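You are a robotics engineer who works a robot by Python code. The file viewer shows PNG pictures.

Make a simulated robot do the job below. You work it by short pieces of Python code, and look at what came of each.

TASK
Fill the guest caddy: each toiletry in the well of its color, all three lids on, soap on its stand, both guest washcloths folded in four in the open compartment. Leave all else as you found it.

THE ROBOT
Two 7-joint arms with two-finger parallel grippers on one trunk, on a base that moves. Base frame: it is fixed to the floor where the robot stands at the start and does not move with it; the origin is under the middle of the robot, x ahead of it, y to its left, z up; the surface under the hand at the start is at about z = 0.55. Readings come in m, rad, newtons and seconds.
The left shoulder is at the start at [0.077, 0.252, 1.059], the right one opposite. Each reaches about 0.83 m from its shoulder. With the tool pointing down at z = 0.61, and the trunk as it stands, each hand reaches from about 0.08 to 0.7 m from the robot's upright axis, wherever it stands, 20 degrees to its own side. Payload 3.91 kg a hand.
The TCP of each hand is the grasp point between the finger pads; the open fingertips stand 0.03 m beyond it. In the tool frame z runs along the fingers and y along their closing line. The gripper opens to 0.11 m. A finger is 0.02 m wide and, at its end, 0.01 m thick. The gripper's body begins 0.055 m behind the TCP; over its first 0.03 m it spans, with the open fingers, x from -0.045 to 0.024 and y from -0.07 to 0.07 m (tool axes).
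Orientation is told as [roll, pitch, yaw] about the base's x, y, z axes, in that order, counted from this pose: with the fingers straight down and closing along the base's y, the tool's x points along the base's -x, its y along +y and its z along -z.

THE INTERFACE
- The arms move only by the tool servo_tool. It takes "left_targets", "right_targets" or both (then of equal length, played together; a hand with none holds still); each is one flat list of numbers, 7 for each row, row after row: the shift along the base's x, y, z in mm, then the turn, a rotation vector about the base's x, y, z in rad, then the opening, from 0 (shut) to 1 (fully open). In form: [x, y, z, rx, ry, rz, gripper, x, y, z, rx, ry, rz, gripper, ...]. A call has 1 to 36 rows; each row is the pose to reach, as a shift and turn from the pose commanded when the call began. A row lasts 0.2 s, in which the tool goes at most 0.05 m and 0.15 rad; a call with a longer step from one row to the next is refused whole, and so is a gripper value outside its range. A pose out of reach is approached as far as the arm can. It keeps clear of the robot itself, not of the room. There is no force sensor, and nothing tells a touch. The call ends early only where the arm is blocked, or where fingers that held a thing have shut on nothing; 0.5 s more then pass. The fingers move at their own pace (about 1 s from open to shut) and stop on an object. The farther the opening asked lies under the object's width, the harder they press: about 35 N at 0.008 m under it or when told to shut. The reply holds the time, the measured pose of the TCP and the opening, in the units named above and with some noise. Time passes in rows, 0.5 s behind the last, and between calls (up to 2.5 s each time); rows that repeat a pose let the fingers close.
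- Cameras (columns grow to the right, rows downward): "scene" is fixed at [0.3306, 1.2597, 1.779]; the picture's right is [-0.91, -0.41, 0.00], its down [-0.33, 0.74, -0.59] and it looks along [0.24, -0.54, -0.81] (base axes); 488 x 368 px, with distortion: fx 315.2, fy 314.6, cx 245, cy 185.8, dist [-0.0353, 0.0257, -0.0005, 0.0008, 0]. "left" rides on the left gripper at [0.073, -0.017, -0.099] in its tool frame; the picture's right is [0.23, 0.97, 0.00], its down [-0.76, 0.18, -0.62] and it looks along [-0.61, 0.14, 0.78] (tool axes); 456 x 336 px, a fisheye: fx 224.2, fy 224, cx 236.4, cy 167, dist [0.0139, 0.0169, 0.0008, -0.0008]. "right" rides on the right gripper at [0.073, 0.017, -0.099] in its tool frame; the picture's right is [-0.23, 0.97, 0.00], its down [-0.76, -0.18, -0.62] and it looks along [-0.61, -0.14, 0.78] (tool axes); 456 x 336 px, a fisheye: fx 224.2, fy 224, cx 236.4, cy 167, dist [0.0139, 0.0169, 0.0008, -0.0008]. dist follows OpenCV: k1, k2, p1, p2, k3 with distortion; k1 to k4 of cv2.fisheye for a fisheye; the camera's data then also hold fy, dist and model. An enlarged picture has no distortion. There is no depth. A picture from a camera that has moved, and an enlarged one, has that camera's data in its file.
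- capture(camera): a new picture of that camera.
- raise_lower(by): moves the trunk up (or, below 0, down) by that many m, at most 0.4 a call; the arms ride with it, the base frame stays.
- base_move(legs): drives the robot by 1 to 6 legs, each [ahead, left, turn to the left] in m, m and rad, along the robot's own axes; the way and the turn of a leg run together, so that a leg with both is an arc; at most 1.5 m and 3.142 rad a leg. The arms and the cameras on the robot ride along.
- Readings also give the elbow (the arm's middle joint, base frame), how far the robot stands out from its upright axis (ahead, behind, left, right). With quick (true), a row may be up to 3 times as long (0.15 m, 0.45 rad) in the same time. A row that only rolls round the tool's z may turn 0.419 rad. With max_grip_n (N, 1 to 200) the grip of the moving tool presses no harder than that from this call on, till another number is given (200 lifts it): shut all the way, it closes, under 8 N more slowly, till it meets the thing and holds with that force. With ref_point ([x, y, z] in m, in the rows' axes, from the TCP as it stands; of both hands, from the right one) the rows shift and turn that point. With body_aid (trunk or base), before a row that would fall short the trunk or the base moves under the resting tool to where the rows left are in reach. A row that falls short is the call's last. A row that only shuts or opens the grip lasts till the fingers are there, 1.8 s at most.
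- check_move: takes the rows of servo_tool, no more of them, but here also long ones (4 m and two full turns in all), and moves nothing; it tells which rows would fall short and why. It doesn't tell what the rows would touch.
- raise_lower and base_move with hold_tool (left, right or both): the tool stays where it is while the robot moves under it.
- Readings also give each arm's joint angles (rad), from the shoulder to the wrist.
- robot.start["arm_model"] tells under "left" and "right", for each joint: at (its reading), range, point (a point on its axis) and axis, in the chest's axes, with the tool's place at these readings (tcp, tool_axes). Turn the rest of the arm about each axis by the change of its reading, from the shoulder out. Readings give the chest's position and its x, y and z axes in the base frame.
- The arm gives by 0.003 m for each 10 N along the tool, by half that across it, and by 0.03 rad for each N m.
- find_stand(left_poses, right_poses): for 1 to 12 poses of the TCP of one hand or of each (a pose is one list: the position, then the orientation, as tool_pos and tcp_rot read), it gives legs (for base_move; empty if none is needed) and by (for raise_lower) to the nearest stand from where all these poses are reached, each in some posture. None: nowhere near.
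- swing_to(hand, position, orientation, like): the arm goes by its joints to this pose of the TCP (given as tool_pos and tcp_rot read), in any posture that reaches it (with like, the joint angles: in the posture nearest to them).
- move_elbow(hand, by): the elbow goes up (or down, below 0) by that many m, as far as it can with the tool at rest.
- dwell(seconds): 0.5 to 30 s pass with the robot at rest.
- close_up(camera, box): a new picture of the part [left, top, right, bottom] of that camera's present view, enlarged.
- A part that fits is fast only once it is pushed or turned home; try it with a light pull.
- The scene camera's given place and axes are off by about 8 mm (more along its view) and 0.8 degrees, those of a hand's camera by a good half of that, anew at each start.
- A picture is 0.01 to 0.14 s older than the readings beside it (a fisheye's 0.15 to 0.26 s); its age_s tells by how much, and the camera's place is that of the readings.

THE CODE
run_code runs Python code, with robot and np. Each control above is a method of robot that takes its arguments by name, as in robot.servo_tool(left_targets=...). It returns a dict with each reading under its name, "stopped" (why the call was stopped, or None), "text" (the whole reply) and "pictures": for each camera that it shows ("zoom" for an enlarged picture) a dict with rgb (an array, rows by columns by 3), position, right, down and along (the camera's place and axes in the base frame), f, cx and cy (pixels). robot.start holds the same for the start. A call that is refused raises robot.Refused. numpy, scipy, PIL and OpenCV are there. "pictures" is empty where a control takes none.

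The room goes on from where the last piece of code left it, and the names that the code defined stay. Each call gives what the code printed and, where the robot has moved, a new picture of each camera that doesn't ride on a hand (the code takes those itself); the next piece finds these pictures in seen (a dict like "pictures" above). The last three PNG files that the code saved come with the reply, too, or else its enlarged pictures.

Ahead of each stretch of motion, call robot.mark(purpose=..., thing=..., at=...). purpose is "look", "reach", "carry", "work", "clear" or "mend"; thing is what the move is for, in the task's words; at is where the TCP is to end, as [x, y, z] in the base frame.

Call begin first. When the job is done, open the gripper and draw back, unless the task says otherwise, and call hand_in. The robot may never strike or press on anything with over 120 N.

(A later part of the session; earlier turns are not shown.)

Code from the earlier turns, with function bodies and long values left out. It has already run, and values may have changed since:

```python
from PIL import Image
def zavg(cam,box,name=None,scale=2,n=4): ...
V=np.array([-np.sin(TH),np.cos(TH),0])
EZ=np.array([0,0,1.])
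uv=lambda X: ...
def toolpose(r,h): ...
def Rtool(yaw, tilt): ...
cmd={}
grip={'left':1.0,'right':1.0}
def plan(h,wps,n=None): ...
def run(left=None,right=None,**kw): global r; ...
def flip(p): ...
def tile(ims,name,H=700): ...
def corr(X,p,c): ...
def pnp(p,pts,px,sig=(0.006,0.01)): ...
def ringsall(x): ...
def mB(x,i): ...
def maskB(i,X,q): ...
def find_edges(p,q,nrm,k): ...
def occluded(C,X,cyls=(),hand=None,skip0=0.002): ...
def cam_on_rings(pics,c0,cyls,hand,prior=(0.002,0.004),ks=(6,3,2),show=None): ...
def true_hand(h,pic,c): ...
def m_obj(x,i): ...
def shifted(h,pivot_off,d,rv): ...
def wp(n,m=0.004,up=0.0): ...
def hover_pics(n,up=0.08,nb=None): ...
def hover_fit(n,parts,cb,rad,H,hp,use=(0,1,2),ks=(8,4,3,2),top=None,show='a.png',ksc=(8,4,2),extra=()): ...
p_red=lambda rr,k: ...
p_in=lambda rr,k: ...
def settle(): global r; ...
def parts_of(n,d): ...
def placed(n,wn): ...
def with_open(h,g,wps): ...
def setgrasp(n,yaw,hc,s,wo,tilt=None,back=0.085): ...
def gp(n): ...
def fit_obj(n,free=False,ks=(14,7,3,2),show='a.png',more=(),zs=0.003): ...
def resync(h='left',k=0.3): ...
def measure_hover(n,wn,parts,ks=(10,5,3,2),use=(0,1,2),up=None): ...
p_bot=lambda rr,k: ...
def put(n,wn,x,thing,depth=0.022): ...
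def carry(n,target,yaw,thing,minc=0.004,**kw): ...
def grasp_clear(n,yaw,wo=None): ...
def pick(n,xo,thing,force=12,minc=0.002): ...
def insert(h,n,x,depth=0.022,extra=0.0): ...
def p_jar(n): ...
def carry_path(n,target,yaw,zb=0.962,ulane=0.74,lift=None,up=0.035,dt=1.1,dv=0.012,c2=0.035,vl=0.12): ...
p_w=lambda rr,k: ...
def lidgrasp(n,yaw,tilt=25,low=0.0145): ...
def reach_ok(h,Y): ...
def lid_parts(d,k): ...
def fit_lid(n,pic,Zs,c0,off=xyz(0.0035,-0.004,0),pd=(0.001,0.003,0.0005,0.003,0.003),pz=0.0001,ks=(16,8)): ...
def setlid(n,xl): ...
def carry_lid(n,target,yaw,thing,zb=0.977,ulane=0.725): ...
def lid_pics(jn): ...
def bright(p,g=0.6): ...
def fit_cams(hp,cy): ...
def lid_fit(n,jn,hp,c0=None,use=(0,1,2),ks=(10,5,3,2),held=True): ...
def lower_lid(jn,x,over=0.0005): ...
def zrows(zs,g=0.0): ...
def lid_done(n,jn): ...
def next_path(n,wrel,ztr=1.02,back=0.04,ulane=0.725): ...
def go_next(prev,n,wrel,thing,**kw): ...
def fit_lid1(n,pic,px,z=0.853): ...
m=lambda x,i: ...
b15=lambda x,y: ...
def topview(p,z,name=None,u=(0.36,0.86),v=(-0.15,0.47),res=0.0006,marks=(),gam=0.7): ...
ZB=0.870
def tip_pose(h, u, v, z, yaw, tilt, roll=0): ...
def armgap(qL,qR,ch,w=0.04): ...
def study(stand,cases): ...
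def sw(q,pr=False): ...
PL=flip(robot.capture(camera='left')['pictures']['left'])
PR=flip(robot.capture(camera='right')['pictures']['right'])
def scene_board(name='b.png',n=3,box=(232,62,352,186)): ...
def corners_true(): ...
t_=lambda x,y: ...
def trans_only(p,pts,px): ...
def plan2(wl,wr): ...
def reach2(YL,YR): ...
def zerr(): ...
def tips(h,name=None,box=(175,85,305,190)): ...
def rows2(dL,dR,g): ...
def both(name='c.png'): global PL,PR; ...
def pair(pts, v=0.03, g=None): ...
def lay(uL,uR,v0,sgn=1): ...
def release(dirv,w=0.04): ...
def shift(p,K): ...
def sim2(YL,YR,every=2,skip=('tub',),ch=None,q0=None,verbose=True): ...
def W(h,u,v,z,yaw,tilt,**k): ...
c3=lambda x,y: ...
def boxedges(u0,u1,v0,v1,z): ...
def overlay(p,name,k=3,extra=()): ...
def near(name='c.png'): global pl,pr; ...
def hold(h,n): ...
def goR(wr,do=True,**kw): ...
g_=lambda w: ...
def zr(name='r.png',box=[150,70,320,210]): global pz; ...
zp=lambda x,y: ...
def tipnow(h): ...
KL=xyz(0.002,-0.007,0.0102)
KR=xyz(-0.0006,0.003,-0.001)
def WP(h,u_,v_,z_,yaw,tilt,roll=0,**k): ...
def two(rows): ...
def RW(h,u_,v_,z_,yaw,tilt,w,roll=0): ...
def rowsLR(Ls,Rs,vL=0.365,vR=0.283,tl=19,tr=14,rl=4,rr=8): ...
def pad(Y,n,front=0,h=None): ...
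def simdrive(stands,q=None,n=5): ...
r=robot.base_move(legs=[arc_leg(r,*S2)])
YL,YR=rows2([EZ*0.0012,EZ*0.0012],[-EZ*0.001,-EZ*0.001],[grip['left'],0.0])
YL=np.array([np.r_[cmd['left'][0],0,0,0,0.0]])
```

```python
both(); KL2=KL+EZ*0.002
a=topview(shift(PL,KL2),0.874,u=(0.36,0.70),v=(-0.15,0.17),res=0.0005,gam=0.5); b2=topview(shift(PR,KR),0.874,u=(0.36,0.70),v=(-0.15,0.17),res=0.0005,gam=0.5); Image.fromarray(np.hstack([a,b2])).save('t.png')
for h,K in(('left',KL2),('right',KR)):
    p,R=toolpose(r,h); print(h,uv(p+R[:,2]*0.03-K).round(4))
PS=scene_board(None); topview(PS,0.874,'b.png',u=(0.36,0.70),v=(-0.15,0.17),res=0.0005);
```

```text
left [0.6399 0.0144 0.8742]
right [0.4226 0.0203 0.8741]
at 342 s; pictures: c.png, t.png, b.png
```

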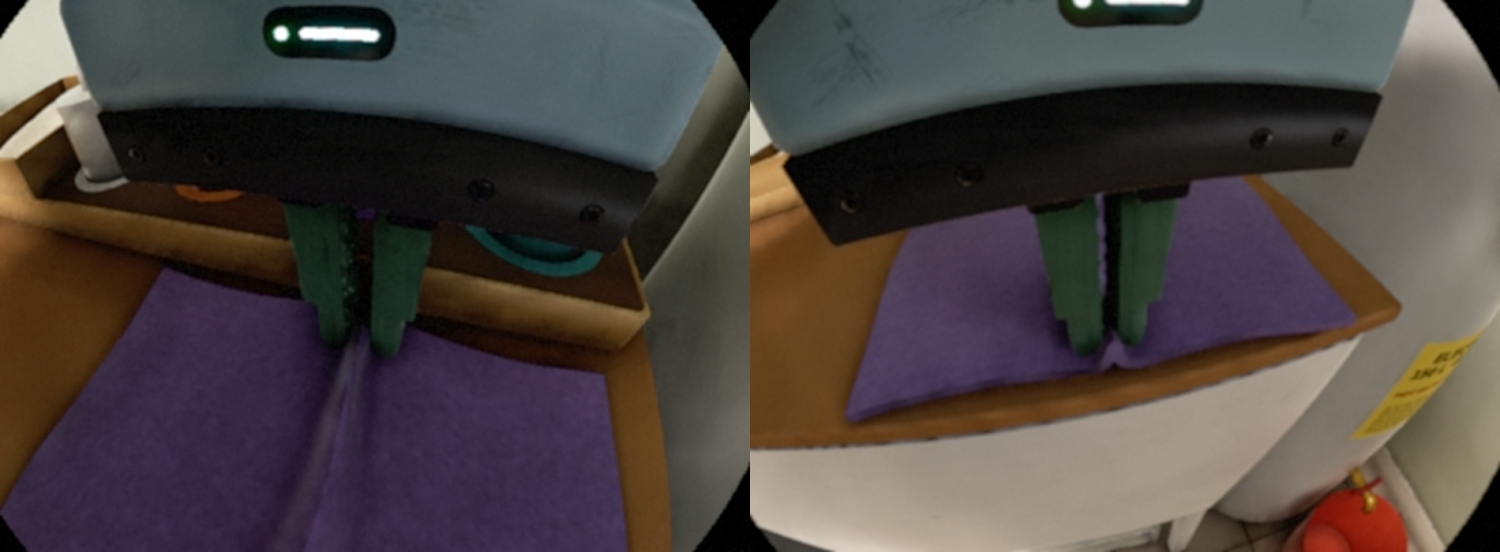

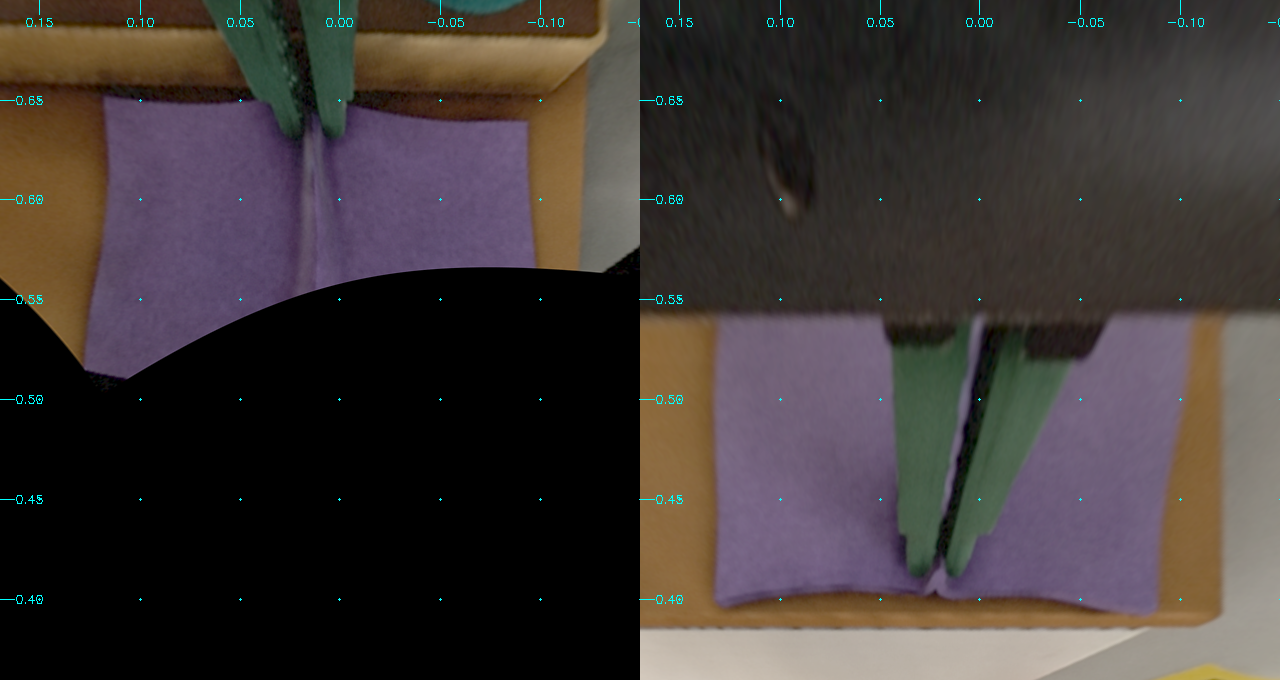

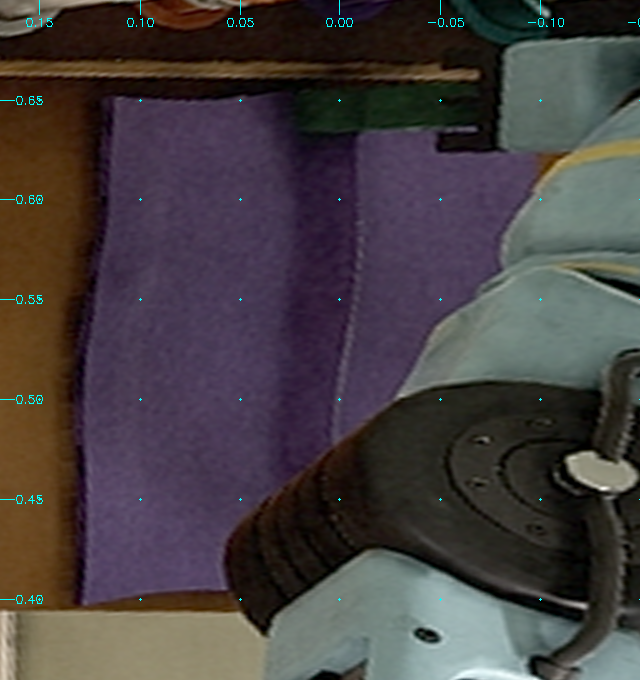

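```python
KL=KL2.copy()
RLa=Rtool(0,7)
pts=[((0.638,0.018,ZB+0.06),(0.4205,0.022,ZB+0.063),dict(v=0.016,c=0.03,RL=RLa)),((0.635,0.04,ZB+0.125),(0.4175,0.042,ZB+0.128),dict(v=0.02,c=0.04)),((0.635,0.205,ZB+0.125),(0.4175,0.205,ZB+0.128),dict(v=0.028))]
YL,YR=pair(pts); 
L2=lay(0.635,0.4175,0.205,-1); YL2,YR2=pair(pts+L2)
sim2(YL2,YR2,4); print(reach2(YL2[:36],YR2[:36]),len(YL),len(YL2))
```

```text
3 [0.637 0.012 0.969] [0.414 0.026 0.956] gap 0.066 e 0.000 0.000 [ 1.4 -0.1 -1.1  0.9  0.8 -1.7  1.1] [ 1.5  0.6 -1.6  2.2  1.1 -1.5  1.4]
7 [0.633 0.052 1.035] [0.411 0.061 1.025] gap 0.063 e 0.000 0.000 [ 1.4 -0.  -1.   1.2  0.9 -1.9  1.2] [ 1.6  0.4 -1.5  2.2  1.2 -1.6  1.5]
11 [0.633 0.161 1.038] [0.411 0.171 1.028] gap 0.062 e 0.000 0.000 [ 1.3  0.3 -0.9  1.5  1.  -2.   1.2] [ 1.6  0.1 -1.5  2.1  1.2 -1.7  1.6]
15 [0.633 0.15  1.008] [0.411 0.161 0.996] gap 0.066 e 0.000 0.000 [ 1.3  0.3 -1.   1.5  0.9 -1.9  1.2] [ 1.6  0.1 -1.6  2.1  1.2 -1.6  1.6]
19 [0.633 0.095 0.968] [0.411 0.105 0.956] gap 0.071 e 0.000 0.000 [ 1.3  0.1 -1.1  1.3  0.9 -1.8  1.2] [ 1.6  0.3 -1.7  2.1  1.1 -1.5  1.5]
23 [0.633 0.058 0.931] [0.411 0.068 0.918] gap 0.070 e 0.000 0.000 [ 1.3  0.  -1.1  1.1  0.8 -1.7  1.2] [ 1.5  0.4 -1.7  2.1  1.  -1.4  1.5]
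24 [0.633 0.053 0.925] [0.411 0.063 0.912] gap 0.070 e 0.000 0.000 [ 1.3  0.  -1.1  1.1  0.8 -1.6  1.2] [ 1.5  0.4 -1.8  2.1  1.  -1.4  1.5]
min gap 0.061 L [('deck', 0.008), ('plid', 0.031), ('olid', 0.037), ('soap', 0.038)] R [('ctrl', 0.048), ('heater', 0.071), ('deck', 0.222), ('comp', 0.239)]
True 15 25
at 342 s; pictures: scene
```

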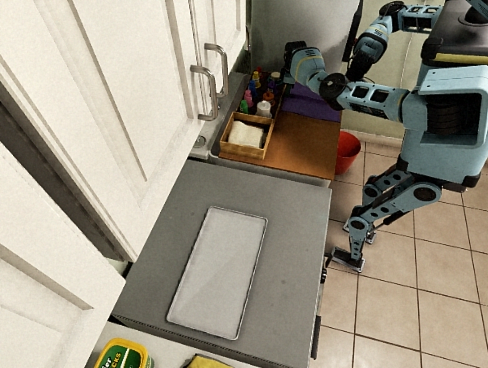

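```python
pts=[((0.638,0.018,ZB+0.06),(0.4205,0.022,ZB+0.063),dict(v=0.016,c=0.03,RL=Rtool(0,7))),((0.635,0.04,ZB+0.123),(0.4175,0.042,ZB+0.126),dict(v=0.02,c=0.04,RL=Rtool(0,10))),((0.635,0.20,ZB+0.123),(0.4175,0.20,ZB+0.126),dict(v=0.025))]
YL,YR=pair(pts); sim2(YL,YR,20)
if reach2(YL,YR):
    robot.mark(purpose='carry',thing='purple guest washcloth (lift by its centre line for the first fold)',at=[float(x) for x in YL[-1,:3]])
    run(left=YL,right=YR); both(); PS=scene_board('b.png')
```

```text
14 [0.632 0.193 1.036] [0.411 0.203 1.026] gap 0.055 e 0.000 0.000 [ 1.3  0.4 -0.9  1.7  0.9 -2.   1.2] [ 1.6 -0.  -1.5  2.   1.2 -1.7  1.7]
min gap 0.055 L [('deck', 0.008), ('plid', 0.031), ('olid', 0.037), ('soap', 0.038)] R [('ctrl', 0.048), ('heater', 0.072), ('deck', 0.222), ('teal', 0.24)]
left rows 15 t 345.0 tcp [0.6324 0.193  1.037 ] err mm [ 0.6 -0.   0.5] rot [ 0.002  0.004 -0.004] w 0.0044 elbow [0.52 0.48 1.16] q [ 1.48  0.49 -1.19  1.67  1.14 -1.79  1.35]
right rows 15 t 345.0 tcp [0.4113 0.2028 1.0265] err mm [ 0.6 -0.2  0.1] rot [ 0.007  0.003 -0.002] w 0.0041 elbow [ 0.38 -0.11  1.2 ] q [ 1.65  0.   -1.56  1.98  1.24 -1.66  1.67]
at 346 s; pictures: scene, c.png, b.png
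```

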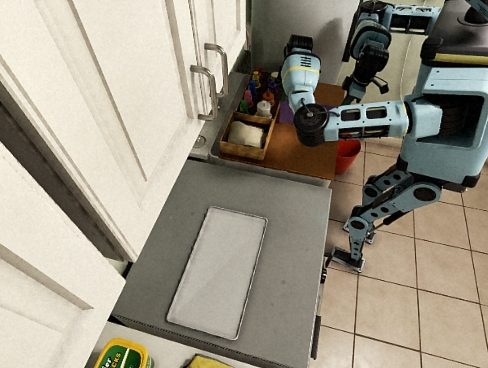

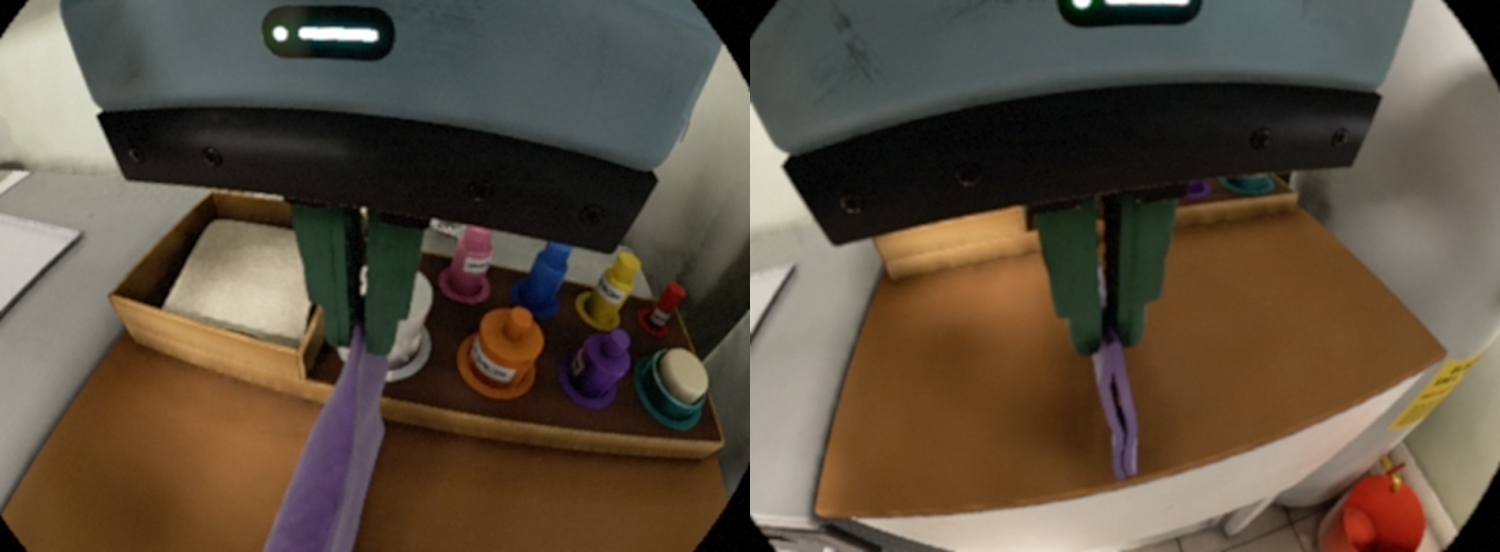

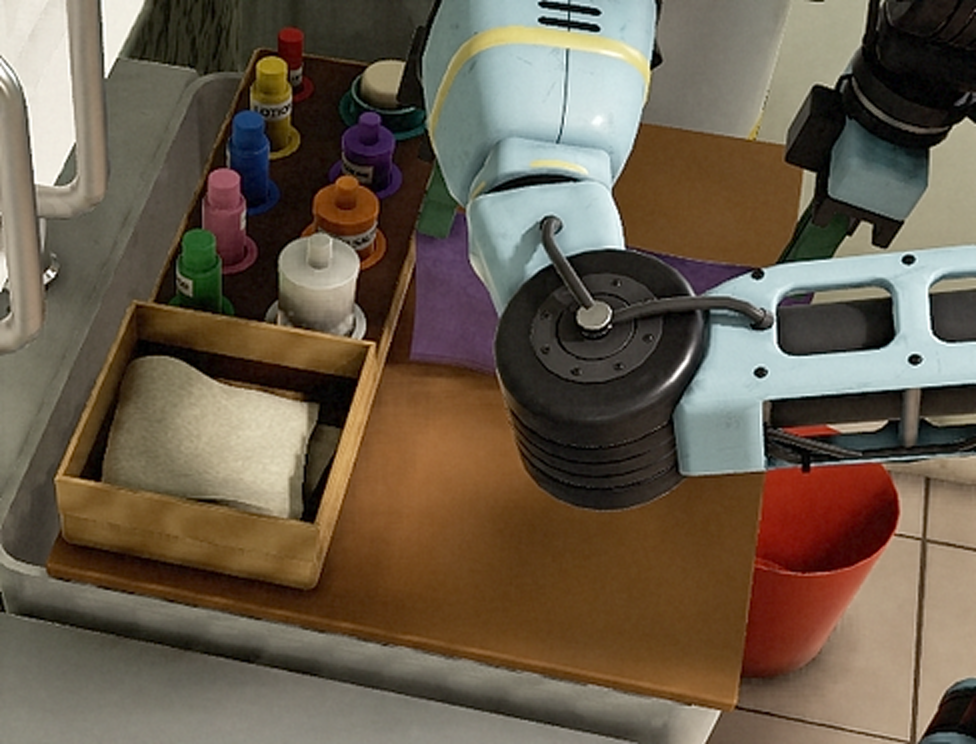

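```python
YL,YR=pair(lay(0.635,0.4175,0.20,-1)); sim2(YL,YR,20)
if reach2(YL,YR):
    robot.mark(purpose='work',thing='purple guest washcloth (first fold)',at=[float(x) for x in YL[-1,:3]])
    run(left=YL,right=YR); print(zerr()); both(); PS=scene_board('b.png')
```

```text
12 [0.632 0.048 0.925] [0.411 0.058 0.912] gap 0.070 e 0.000 0.000 [ 1.4  0.  -1.3  1.1  1.  -1.5  1.3] [ 1.5  0.4 -1.8  2.1  1.  -1.4  1.5]
min gap 0.07 L [('deck', 0.013), ('olid', 0.044), ('ojar', 0.045), ('plid', 0.047)] R [('ctrl', 0.057), ('heater', 0.076), ('deck', 0.227), ('comp', 0.241)]
left rows 13 t 348.9 tcp [0.6321 0.0485 0.9264] err mm [0.3 0.5 0.9] rot [-0.002  0.001 -0.004] w 0.0044 elbow [0.49 0.34 1.12] q [ 1.39  0.04 -1.31  1.1   0.95 -1.55  1.29]
right rows 13 t 348.9 tcp [0.4103 0.0583 0.9133] err mm [-0.3  0.3  0.9] rot [0.003 0.001 0.002] w 0.0041 elbow [ 0.3  -0.24  1.15] q [ 1.5   0.45 -1.76  2.13  0.97 -1.42  1.46]
{'left': 0.9, 'right': 0.9}
at 349 s; pictures: scene, c.png, b.png
```

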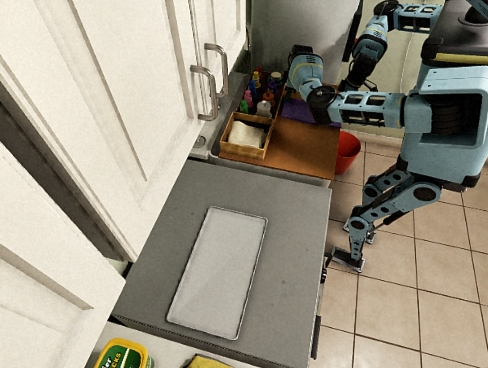

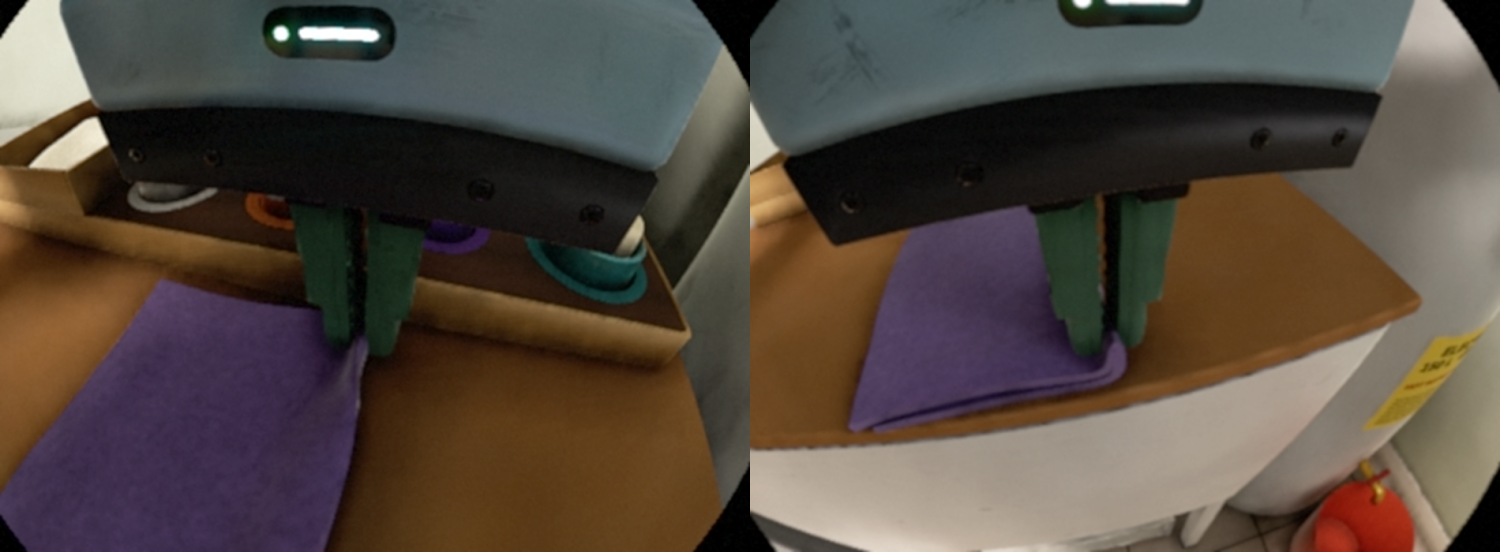

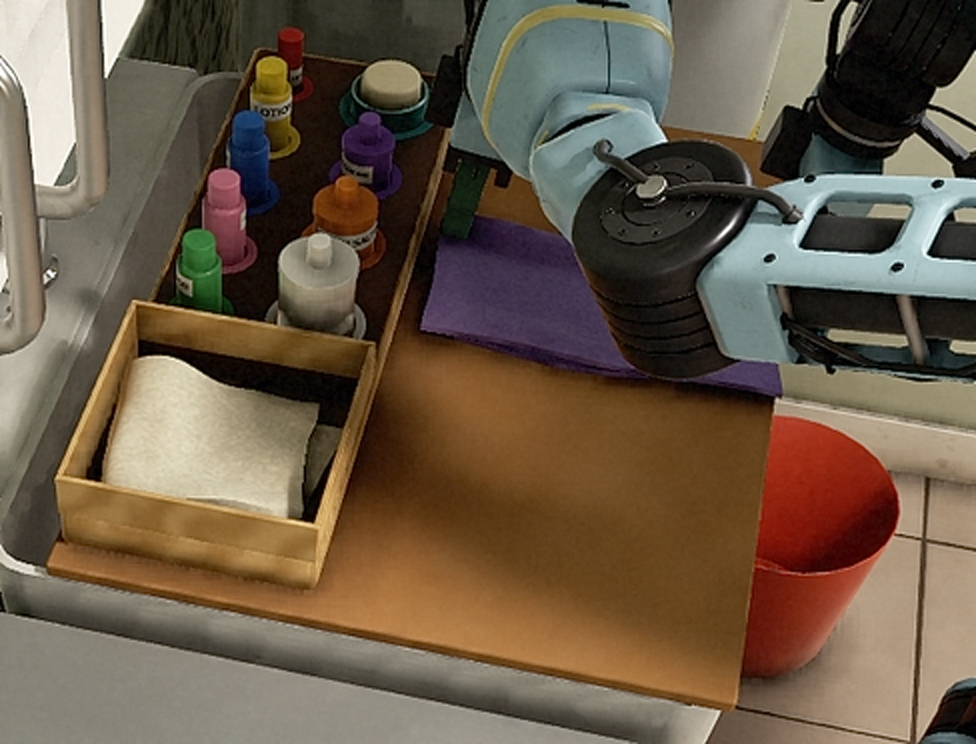

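```python
YL,YR=release(-V); sim2(YL,YR,20)
if reach2(YL,YR):
    robot.mark(purpose='clear',thing='purple guest washcloth (let go of the first fold)',at=[float(x) for x in YL[-1,:3]])
    run(left=YL,right=YR); settle(); both(); PS=scene_board('b.png')
    a=topview(shift(PL,KL),0.877,u=(0.36,0.70),v=(-0.03,0.22),res=0.0005,gam=0.5); b2=topview(shift(PR,KR),0.877,u=(0.36,0.70),v=(-0.03,0.22),res=0.0005,gam=0.5); c_=topview(PS,0.877,u=(0.36,0.70),v=(-0.03,0.22),res=0.0005,gam=0.5); Image.fromarray(np.hstack([a,b2,c_])).save('t.png')
```

```text
4 [0.632 0.018 0.97 ] [0.411 0.028 0.957] gap 0.067 e 0.000 0.000 [ 1.5 -0.1 -1.3  1.   1.  -1.6  1.3] [ 1.6  0.6 -1.7  2.2  1.1 -1.4  1.4]
min gap 0.066 L [('deck', 0.013), ('olid', 0.047), ('plid', 0.047), ('pjar', 0.049)] R [('ctrl', 0.051), ('heater', 0.086), ('deck', 0.227), ('teal', 0.247)]
left rows 5 t 350.4 tcp [0.6322 0.0181 0.9698] err mm [ 0.4  0.1 -0.7] rot [-0.003  0.003 -0.006] w 0.0398 elbow [0.49 0.31 1.15] q [ 1.48 -0.05 -1.3   1.    0.99 -1.59  1.28]
right rows 5 t 350.4 tcp [0.41   0.0278 0.9575] err mm [-0.6 -0.2  0.1] rot [0.005 0.001 0.001] w 0.0403 elbow [ 0.29 -0.27  1.18] q [ 1.6   0.56 -1.71  2.22  1.09 -1.44  1.41]
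at 351 s; pictures: scene, c.png, b.png, t.png
```

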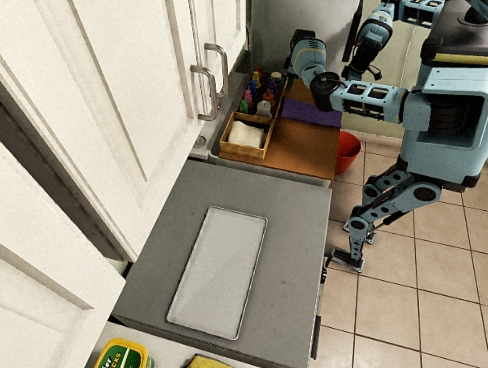

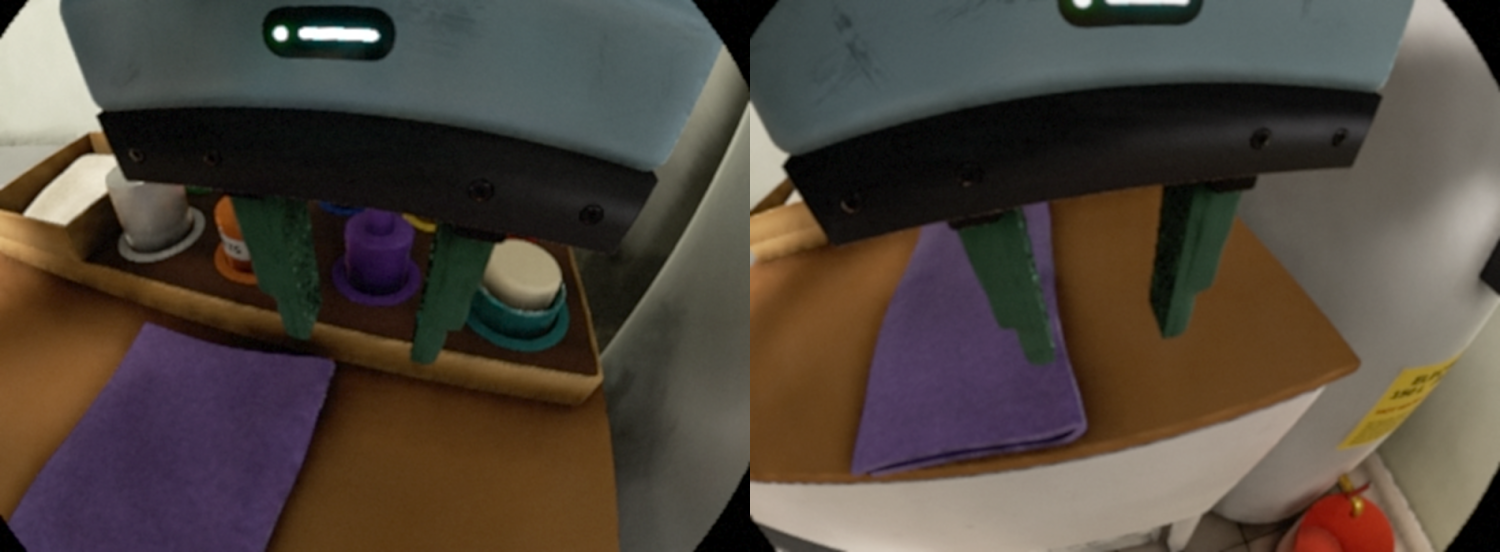

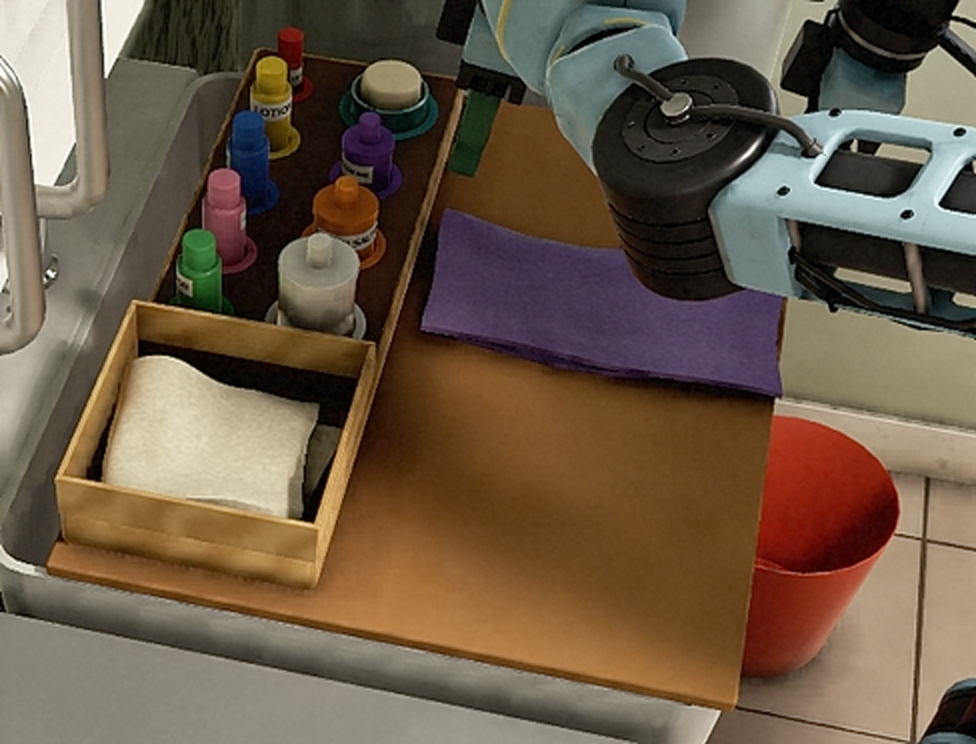

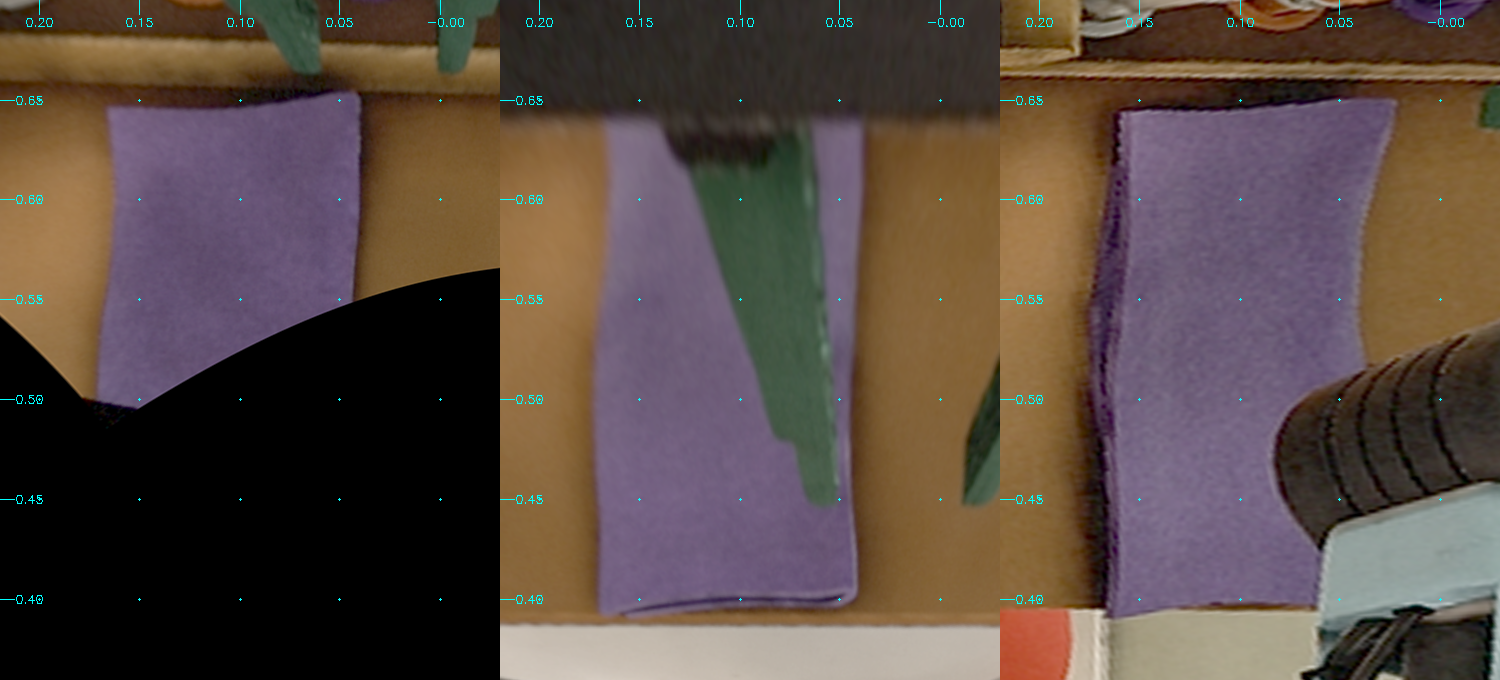

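```python
TL,TR=20,13
wl=[WP('left',0.615,0.12,0.945,-30,12,v=0.04,c=0.05),WP('left',0.545,0.18,0.94,-80,18,v=0.03,g=g_(0.045),c=0.03),WP('left',0.52,0.168,0.915,-90,TL,v=0.016)]
wr=[WP('right',0.425,0.03,0.935,30,12,v=0.03,c=0.03),WP('right',0.50,0.05,0.93,82,13,v=0.03,g=g_(0.045),c=0.02),WP('right',0.525,0.068,0.90,90,TR,v=0.014)]
YL,YR=plan2(wl,wr); print(len(YL)); sim2(YL,YR,3); print(reach2(YL,YR))
```

```text
22
2 [0.625 0.052 0.977] [0.413 0.029 0.96 ] gap 0.070 e 0.000 0.000 [ 1.5  0.1 -1.3  1.2  1.  -1.6  1.2] [ 1.6  0.6 -1.7  2.2  1.1 -1.4  1.2]
5 [0.611 0.102 0.985] [0.42  0.03  0.963] gap 0.088 e 0.000 0.000 [ 1.4  0.3 -1.3  1.5  1.1 -1.6  1. ] [ 1.6  0.6 -1.7  2.2  1.2 -1.3  0.9]
8 [0.593 0.132 0.987] [0.435 0.033 0.964] gap 0.080 e 0.000 0.000 [ 1.4  0.4 -1.3  1.7  1.1 -1.5  0.7] [ 1.7  0.6 -1.7  2.1  1.2 -1.3  0.6]
11 [0.575 0.153 0.986] [0.456 0.038 0.963] gap 0.061 e 0.000 0.000 [ 1.4  0.5 -1.3  1.8  1.1 -1.5  0.5] [ 1.7  0.5 -1.7  2.   1.3 -1.2  0.3]
14 [0.557 0.169 0.984] [0.479 0.042 0.962] gap 0.053 e 0.000 0.000 [ 1.4  0.6 -1.3  1.9  1.2 -1.4  0.3] [ 1.7  0.5 -1.7  1.9  1.4 -1.2 -0.1]
17 [0.541 0.178 0.978] [0.499 0.048 0.956] gap 0.062 e 0.000 0.000 [ 1.4  0.7 -1.3  2.   1.2 -1.4  0.1] [ 1.7  0.4 -1.7  1.8  1.5 -1.2 -0.4]
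20 [0.525 0.172 0.962] [0.52  0.061 0.935] gap 0.058 e 0.000 0.000 [ 1.3  0.7 -1.3  2.   1.2 -1.3  0. ] [ 1.6  0.4 -1.7  1.6  1.5 -1.2 -0.6]
21 [0.522 0.171 0.959] [0.524 0.064 0.93 ] gap 0.054 e 0.000 0.000 [ 1.3  0.7 -1.3  2.   1.2 -1.3  0. ] [ 1.6  0.3 -1.7  1.6  1.5 -1.2 -0.6]
min gap 0.052 L [('deck', 0.037), ('olid', 0.047), ('plid', 0.05), ('ojar', 0.05)] R [('ctrl', 0.046), ('heater', 0.064), ('deck', 0.096), ('plid', 0.106)]
True
at 351 s; pictures: scene
```

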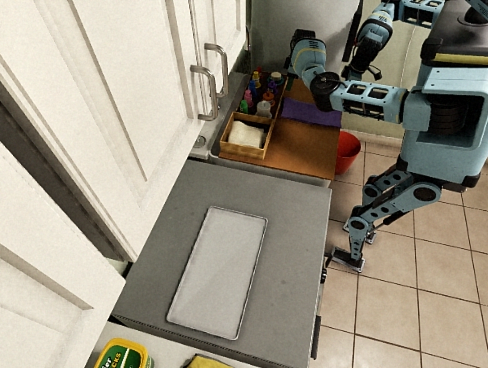

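```python
robot.mark(purpose='reach',thing='purple guest washcloth (second fold)',at=[float(x) for x in tip_pose('right',0.525,0.068,0.872,90,TR)[0]])
run(left=YL,right=YR); settle(); both()
def tv2(z=0.877,u=(0.36,0.70),v=(-0.02,0.24),res=0.0004):
    a=topview(shift(PL,KL),z,u=u,v=v,res=res,gam=0.5); b2=topview(shift(PR,KR),z,u=u,v=v,res=res,gam=0.5); Image.fromarray(np.hstack([a,b2])).save('t.png')
tv2()
def zl(name='l.png',box=[120,50,330,220],gam=0.55):
    global pzl
    pzl=flip(zavg('left',box,n=3)); Image.fromarray(bright(pzl,gam)).resize((1000,1000),Image.BICUBIC).save(name)
zl()
```

```text
left rows 22 t 355.7 tcp [0.5225 0.1716 0.9593] err mm [0.5 0.4 0.5] rot [-0.002 -0.002  0.001] w 0.0458 elbow [0.49 0.54 1.12] q [ 1.34  0.67 -1.35  2.    1.22 -1.3   0.  ]
right rows 22 t 355.7 tcp [0.5244 0.064  0.93  ] err mm [-0.  -0.2 -0.5] rot [-0.001  0.005 -0.   ] w 0.0432 elbow [ 0.33 -0.21  1.18] q [ 1.62  0.34 -1.71  1.58  1.54 -1.19 -0.64]
at 356 s; pictures: scene, c.png, t.png, l.png
```

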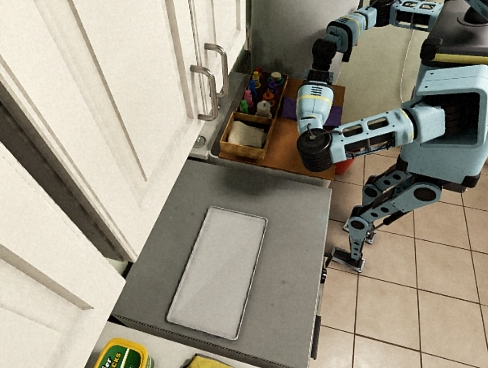

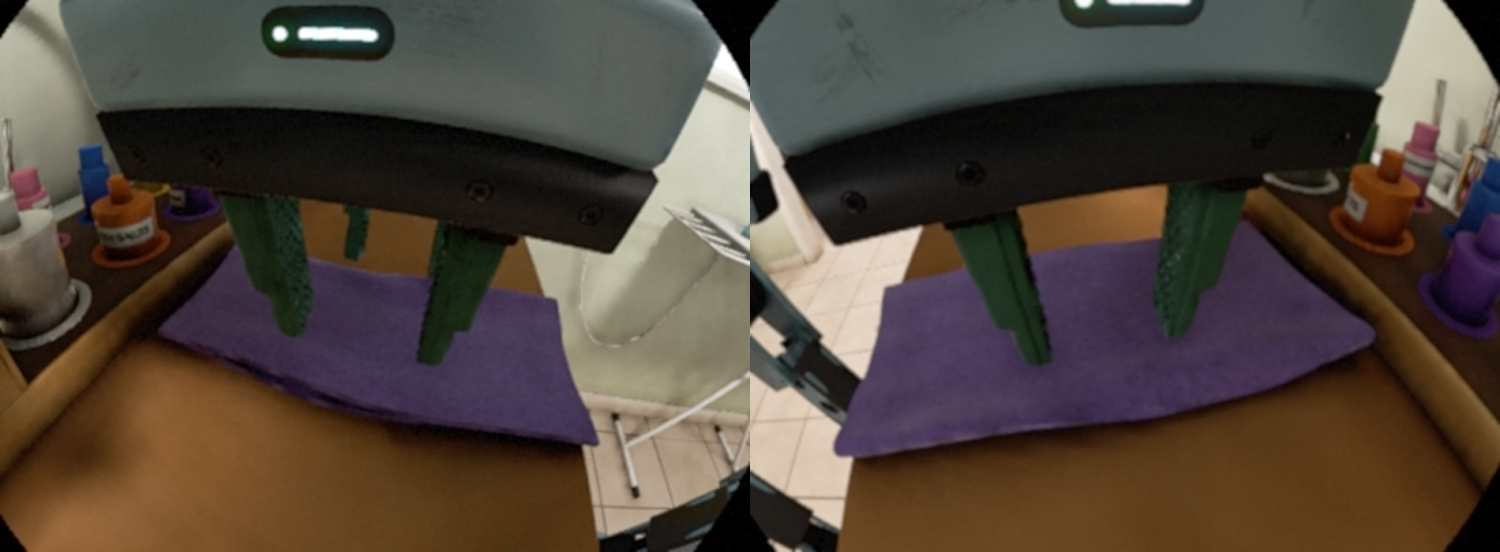

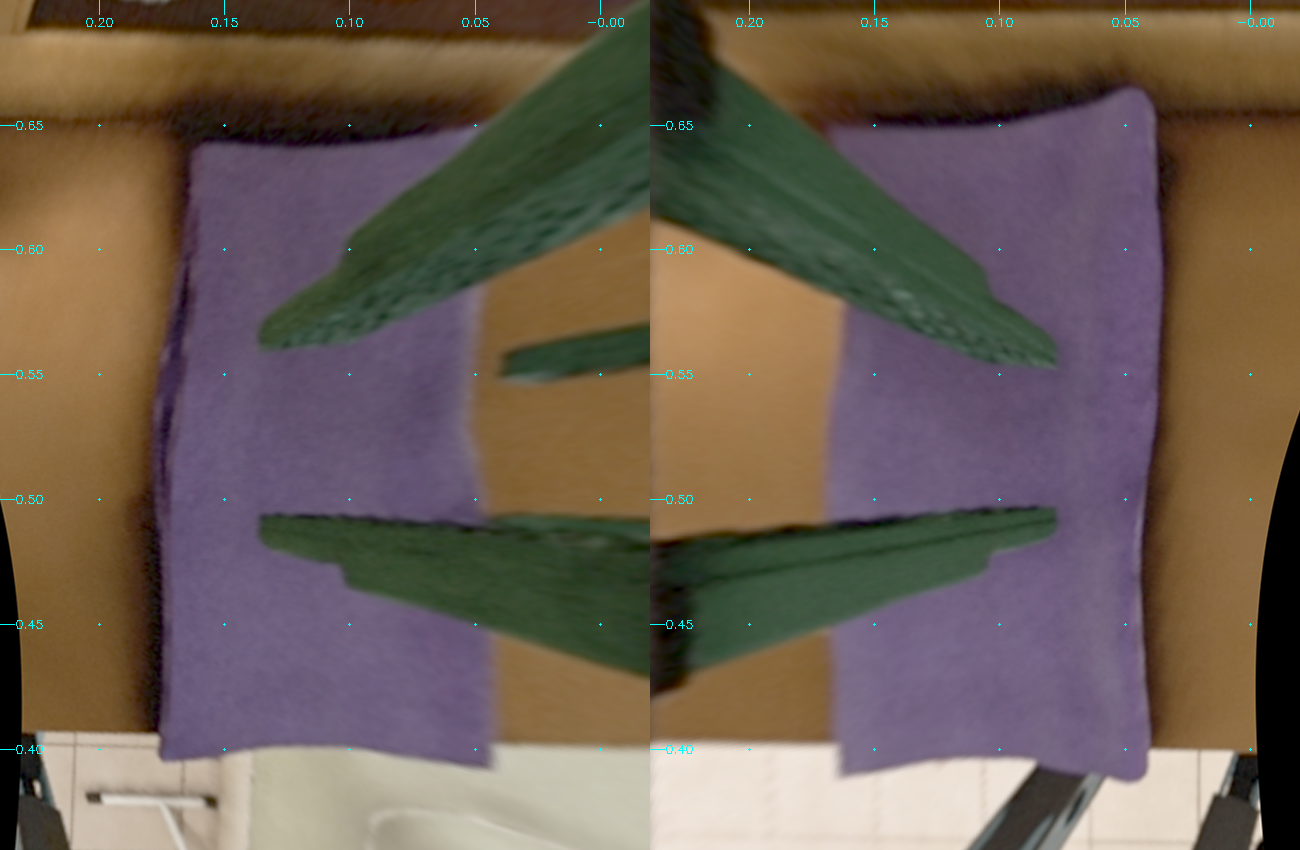

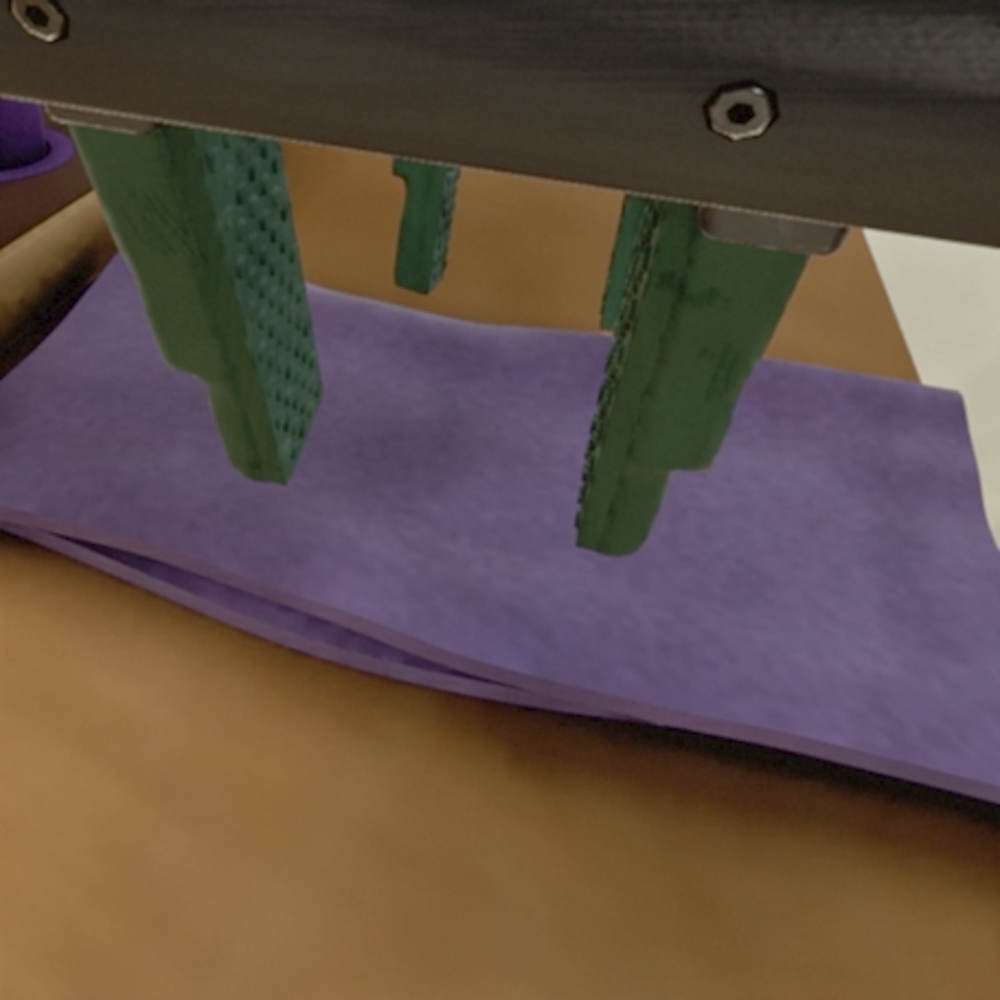

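```python
YR=plan('right',[WP('right',0.524,0.067,0.881,90,TR,v=0.012,c=0.002),WP('right',0.524,0.067,0.872,90,TR,v=0.005)])
run(right=YR); print(zerr()); near()
```

```text
right rows 4 t 357.2 tcp [0.5236 0.0633 0.9055] err mm [0.2 0.1 3. ] rot [0.    0.    0.001] w 0.043 elbow [ 0.33 -0.21  1.17] q [ 1.59  0.33 -1.75  1.55  1.52 -1.14 -0.65]
{'left': 0.5, 'right': 3.0}
at 357 s; pictures: scene, c.png
```

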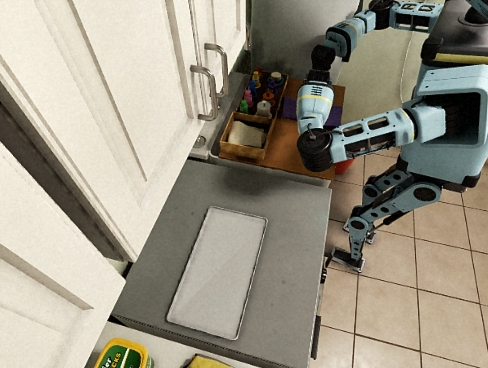

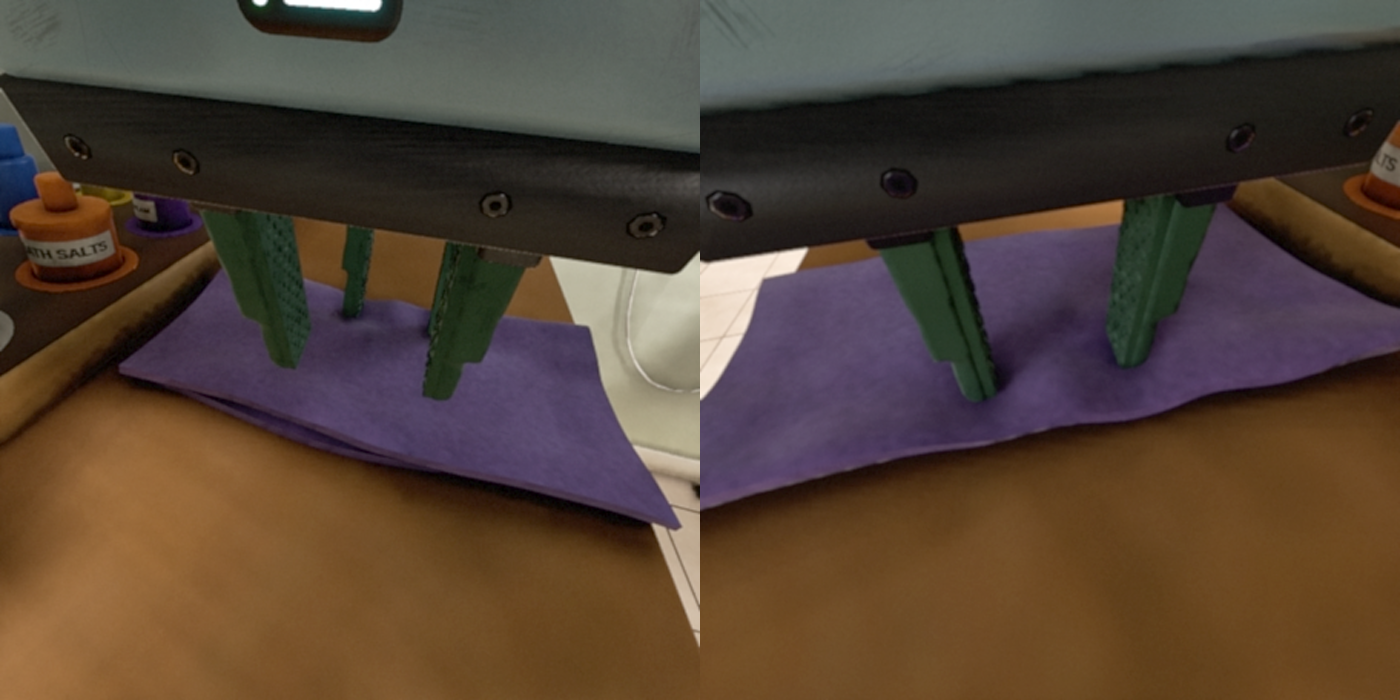

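```python
robot.mark(purpose='work',thing='purple guest washcloth (pinch at the crease and draw the top layer into line)',at=[float(x) for x in tip_pose('right',0.524,0.049,0.882,90,TR)[0]])
YR=np.array([np.r_[cmd['right'][0],0,0,0,0.0]]); run(right=YR,max_grip_n=25); print(zerr()); near('b.png')
if r['right_gripper_width']>0.003:
    YR=plan('right',[WP('right',0.524,0.065,0.882,90,TR,v=0.006,c=0.004),WP('right',0.524,0.049,0.883,90,TR,v=0.005)])
    run(right=YR); near(); zl()
```

```text
right rows 1 t 358.9 tcp [0.5246 0.0642 0.9053] err mm [1.2 0.9 2.8] rot [ 0.    -0.002  0.001] w 0.0046 elbow [ 0.33 -0.21  1.17] q [ 1.59  0.33 -1.75  1.55  1.52 -1.14 -0.65]
{'left': 0.4, 'right': 2.8}
right rows 6 t 360.4 tcp [0.5235 0.0451 0.9139] err mm [ 0.1 -0.1  0.4] rot [-0.001  0.005  0.002] w 0.0044 elbow [ 0.32 -0.22  1.17] q [ 1.6   0.38 -1.73  1.57  1.54 -1.16 -0.68]
at 360 s; pictures: scene, b.png, c.png, l.png
```

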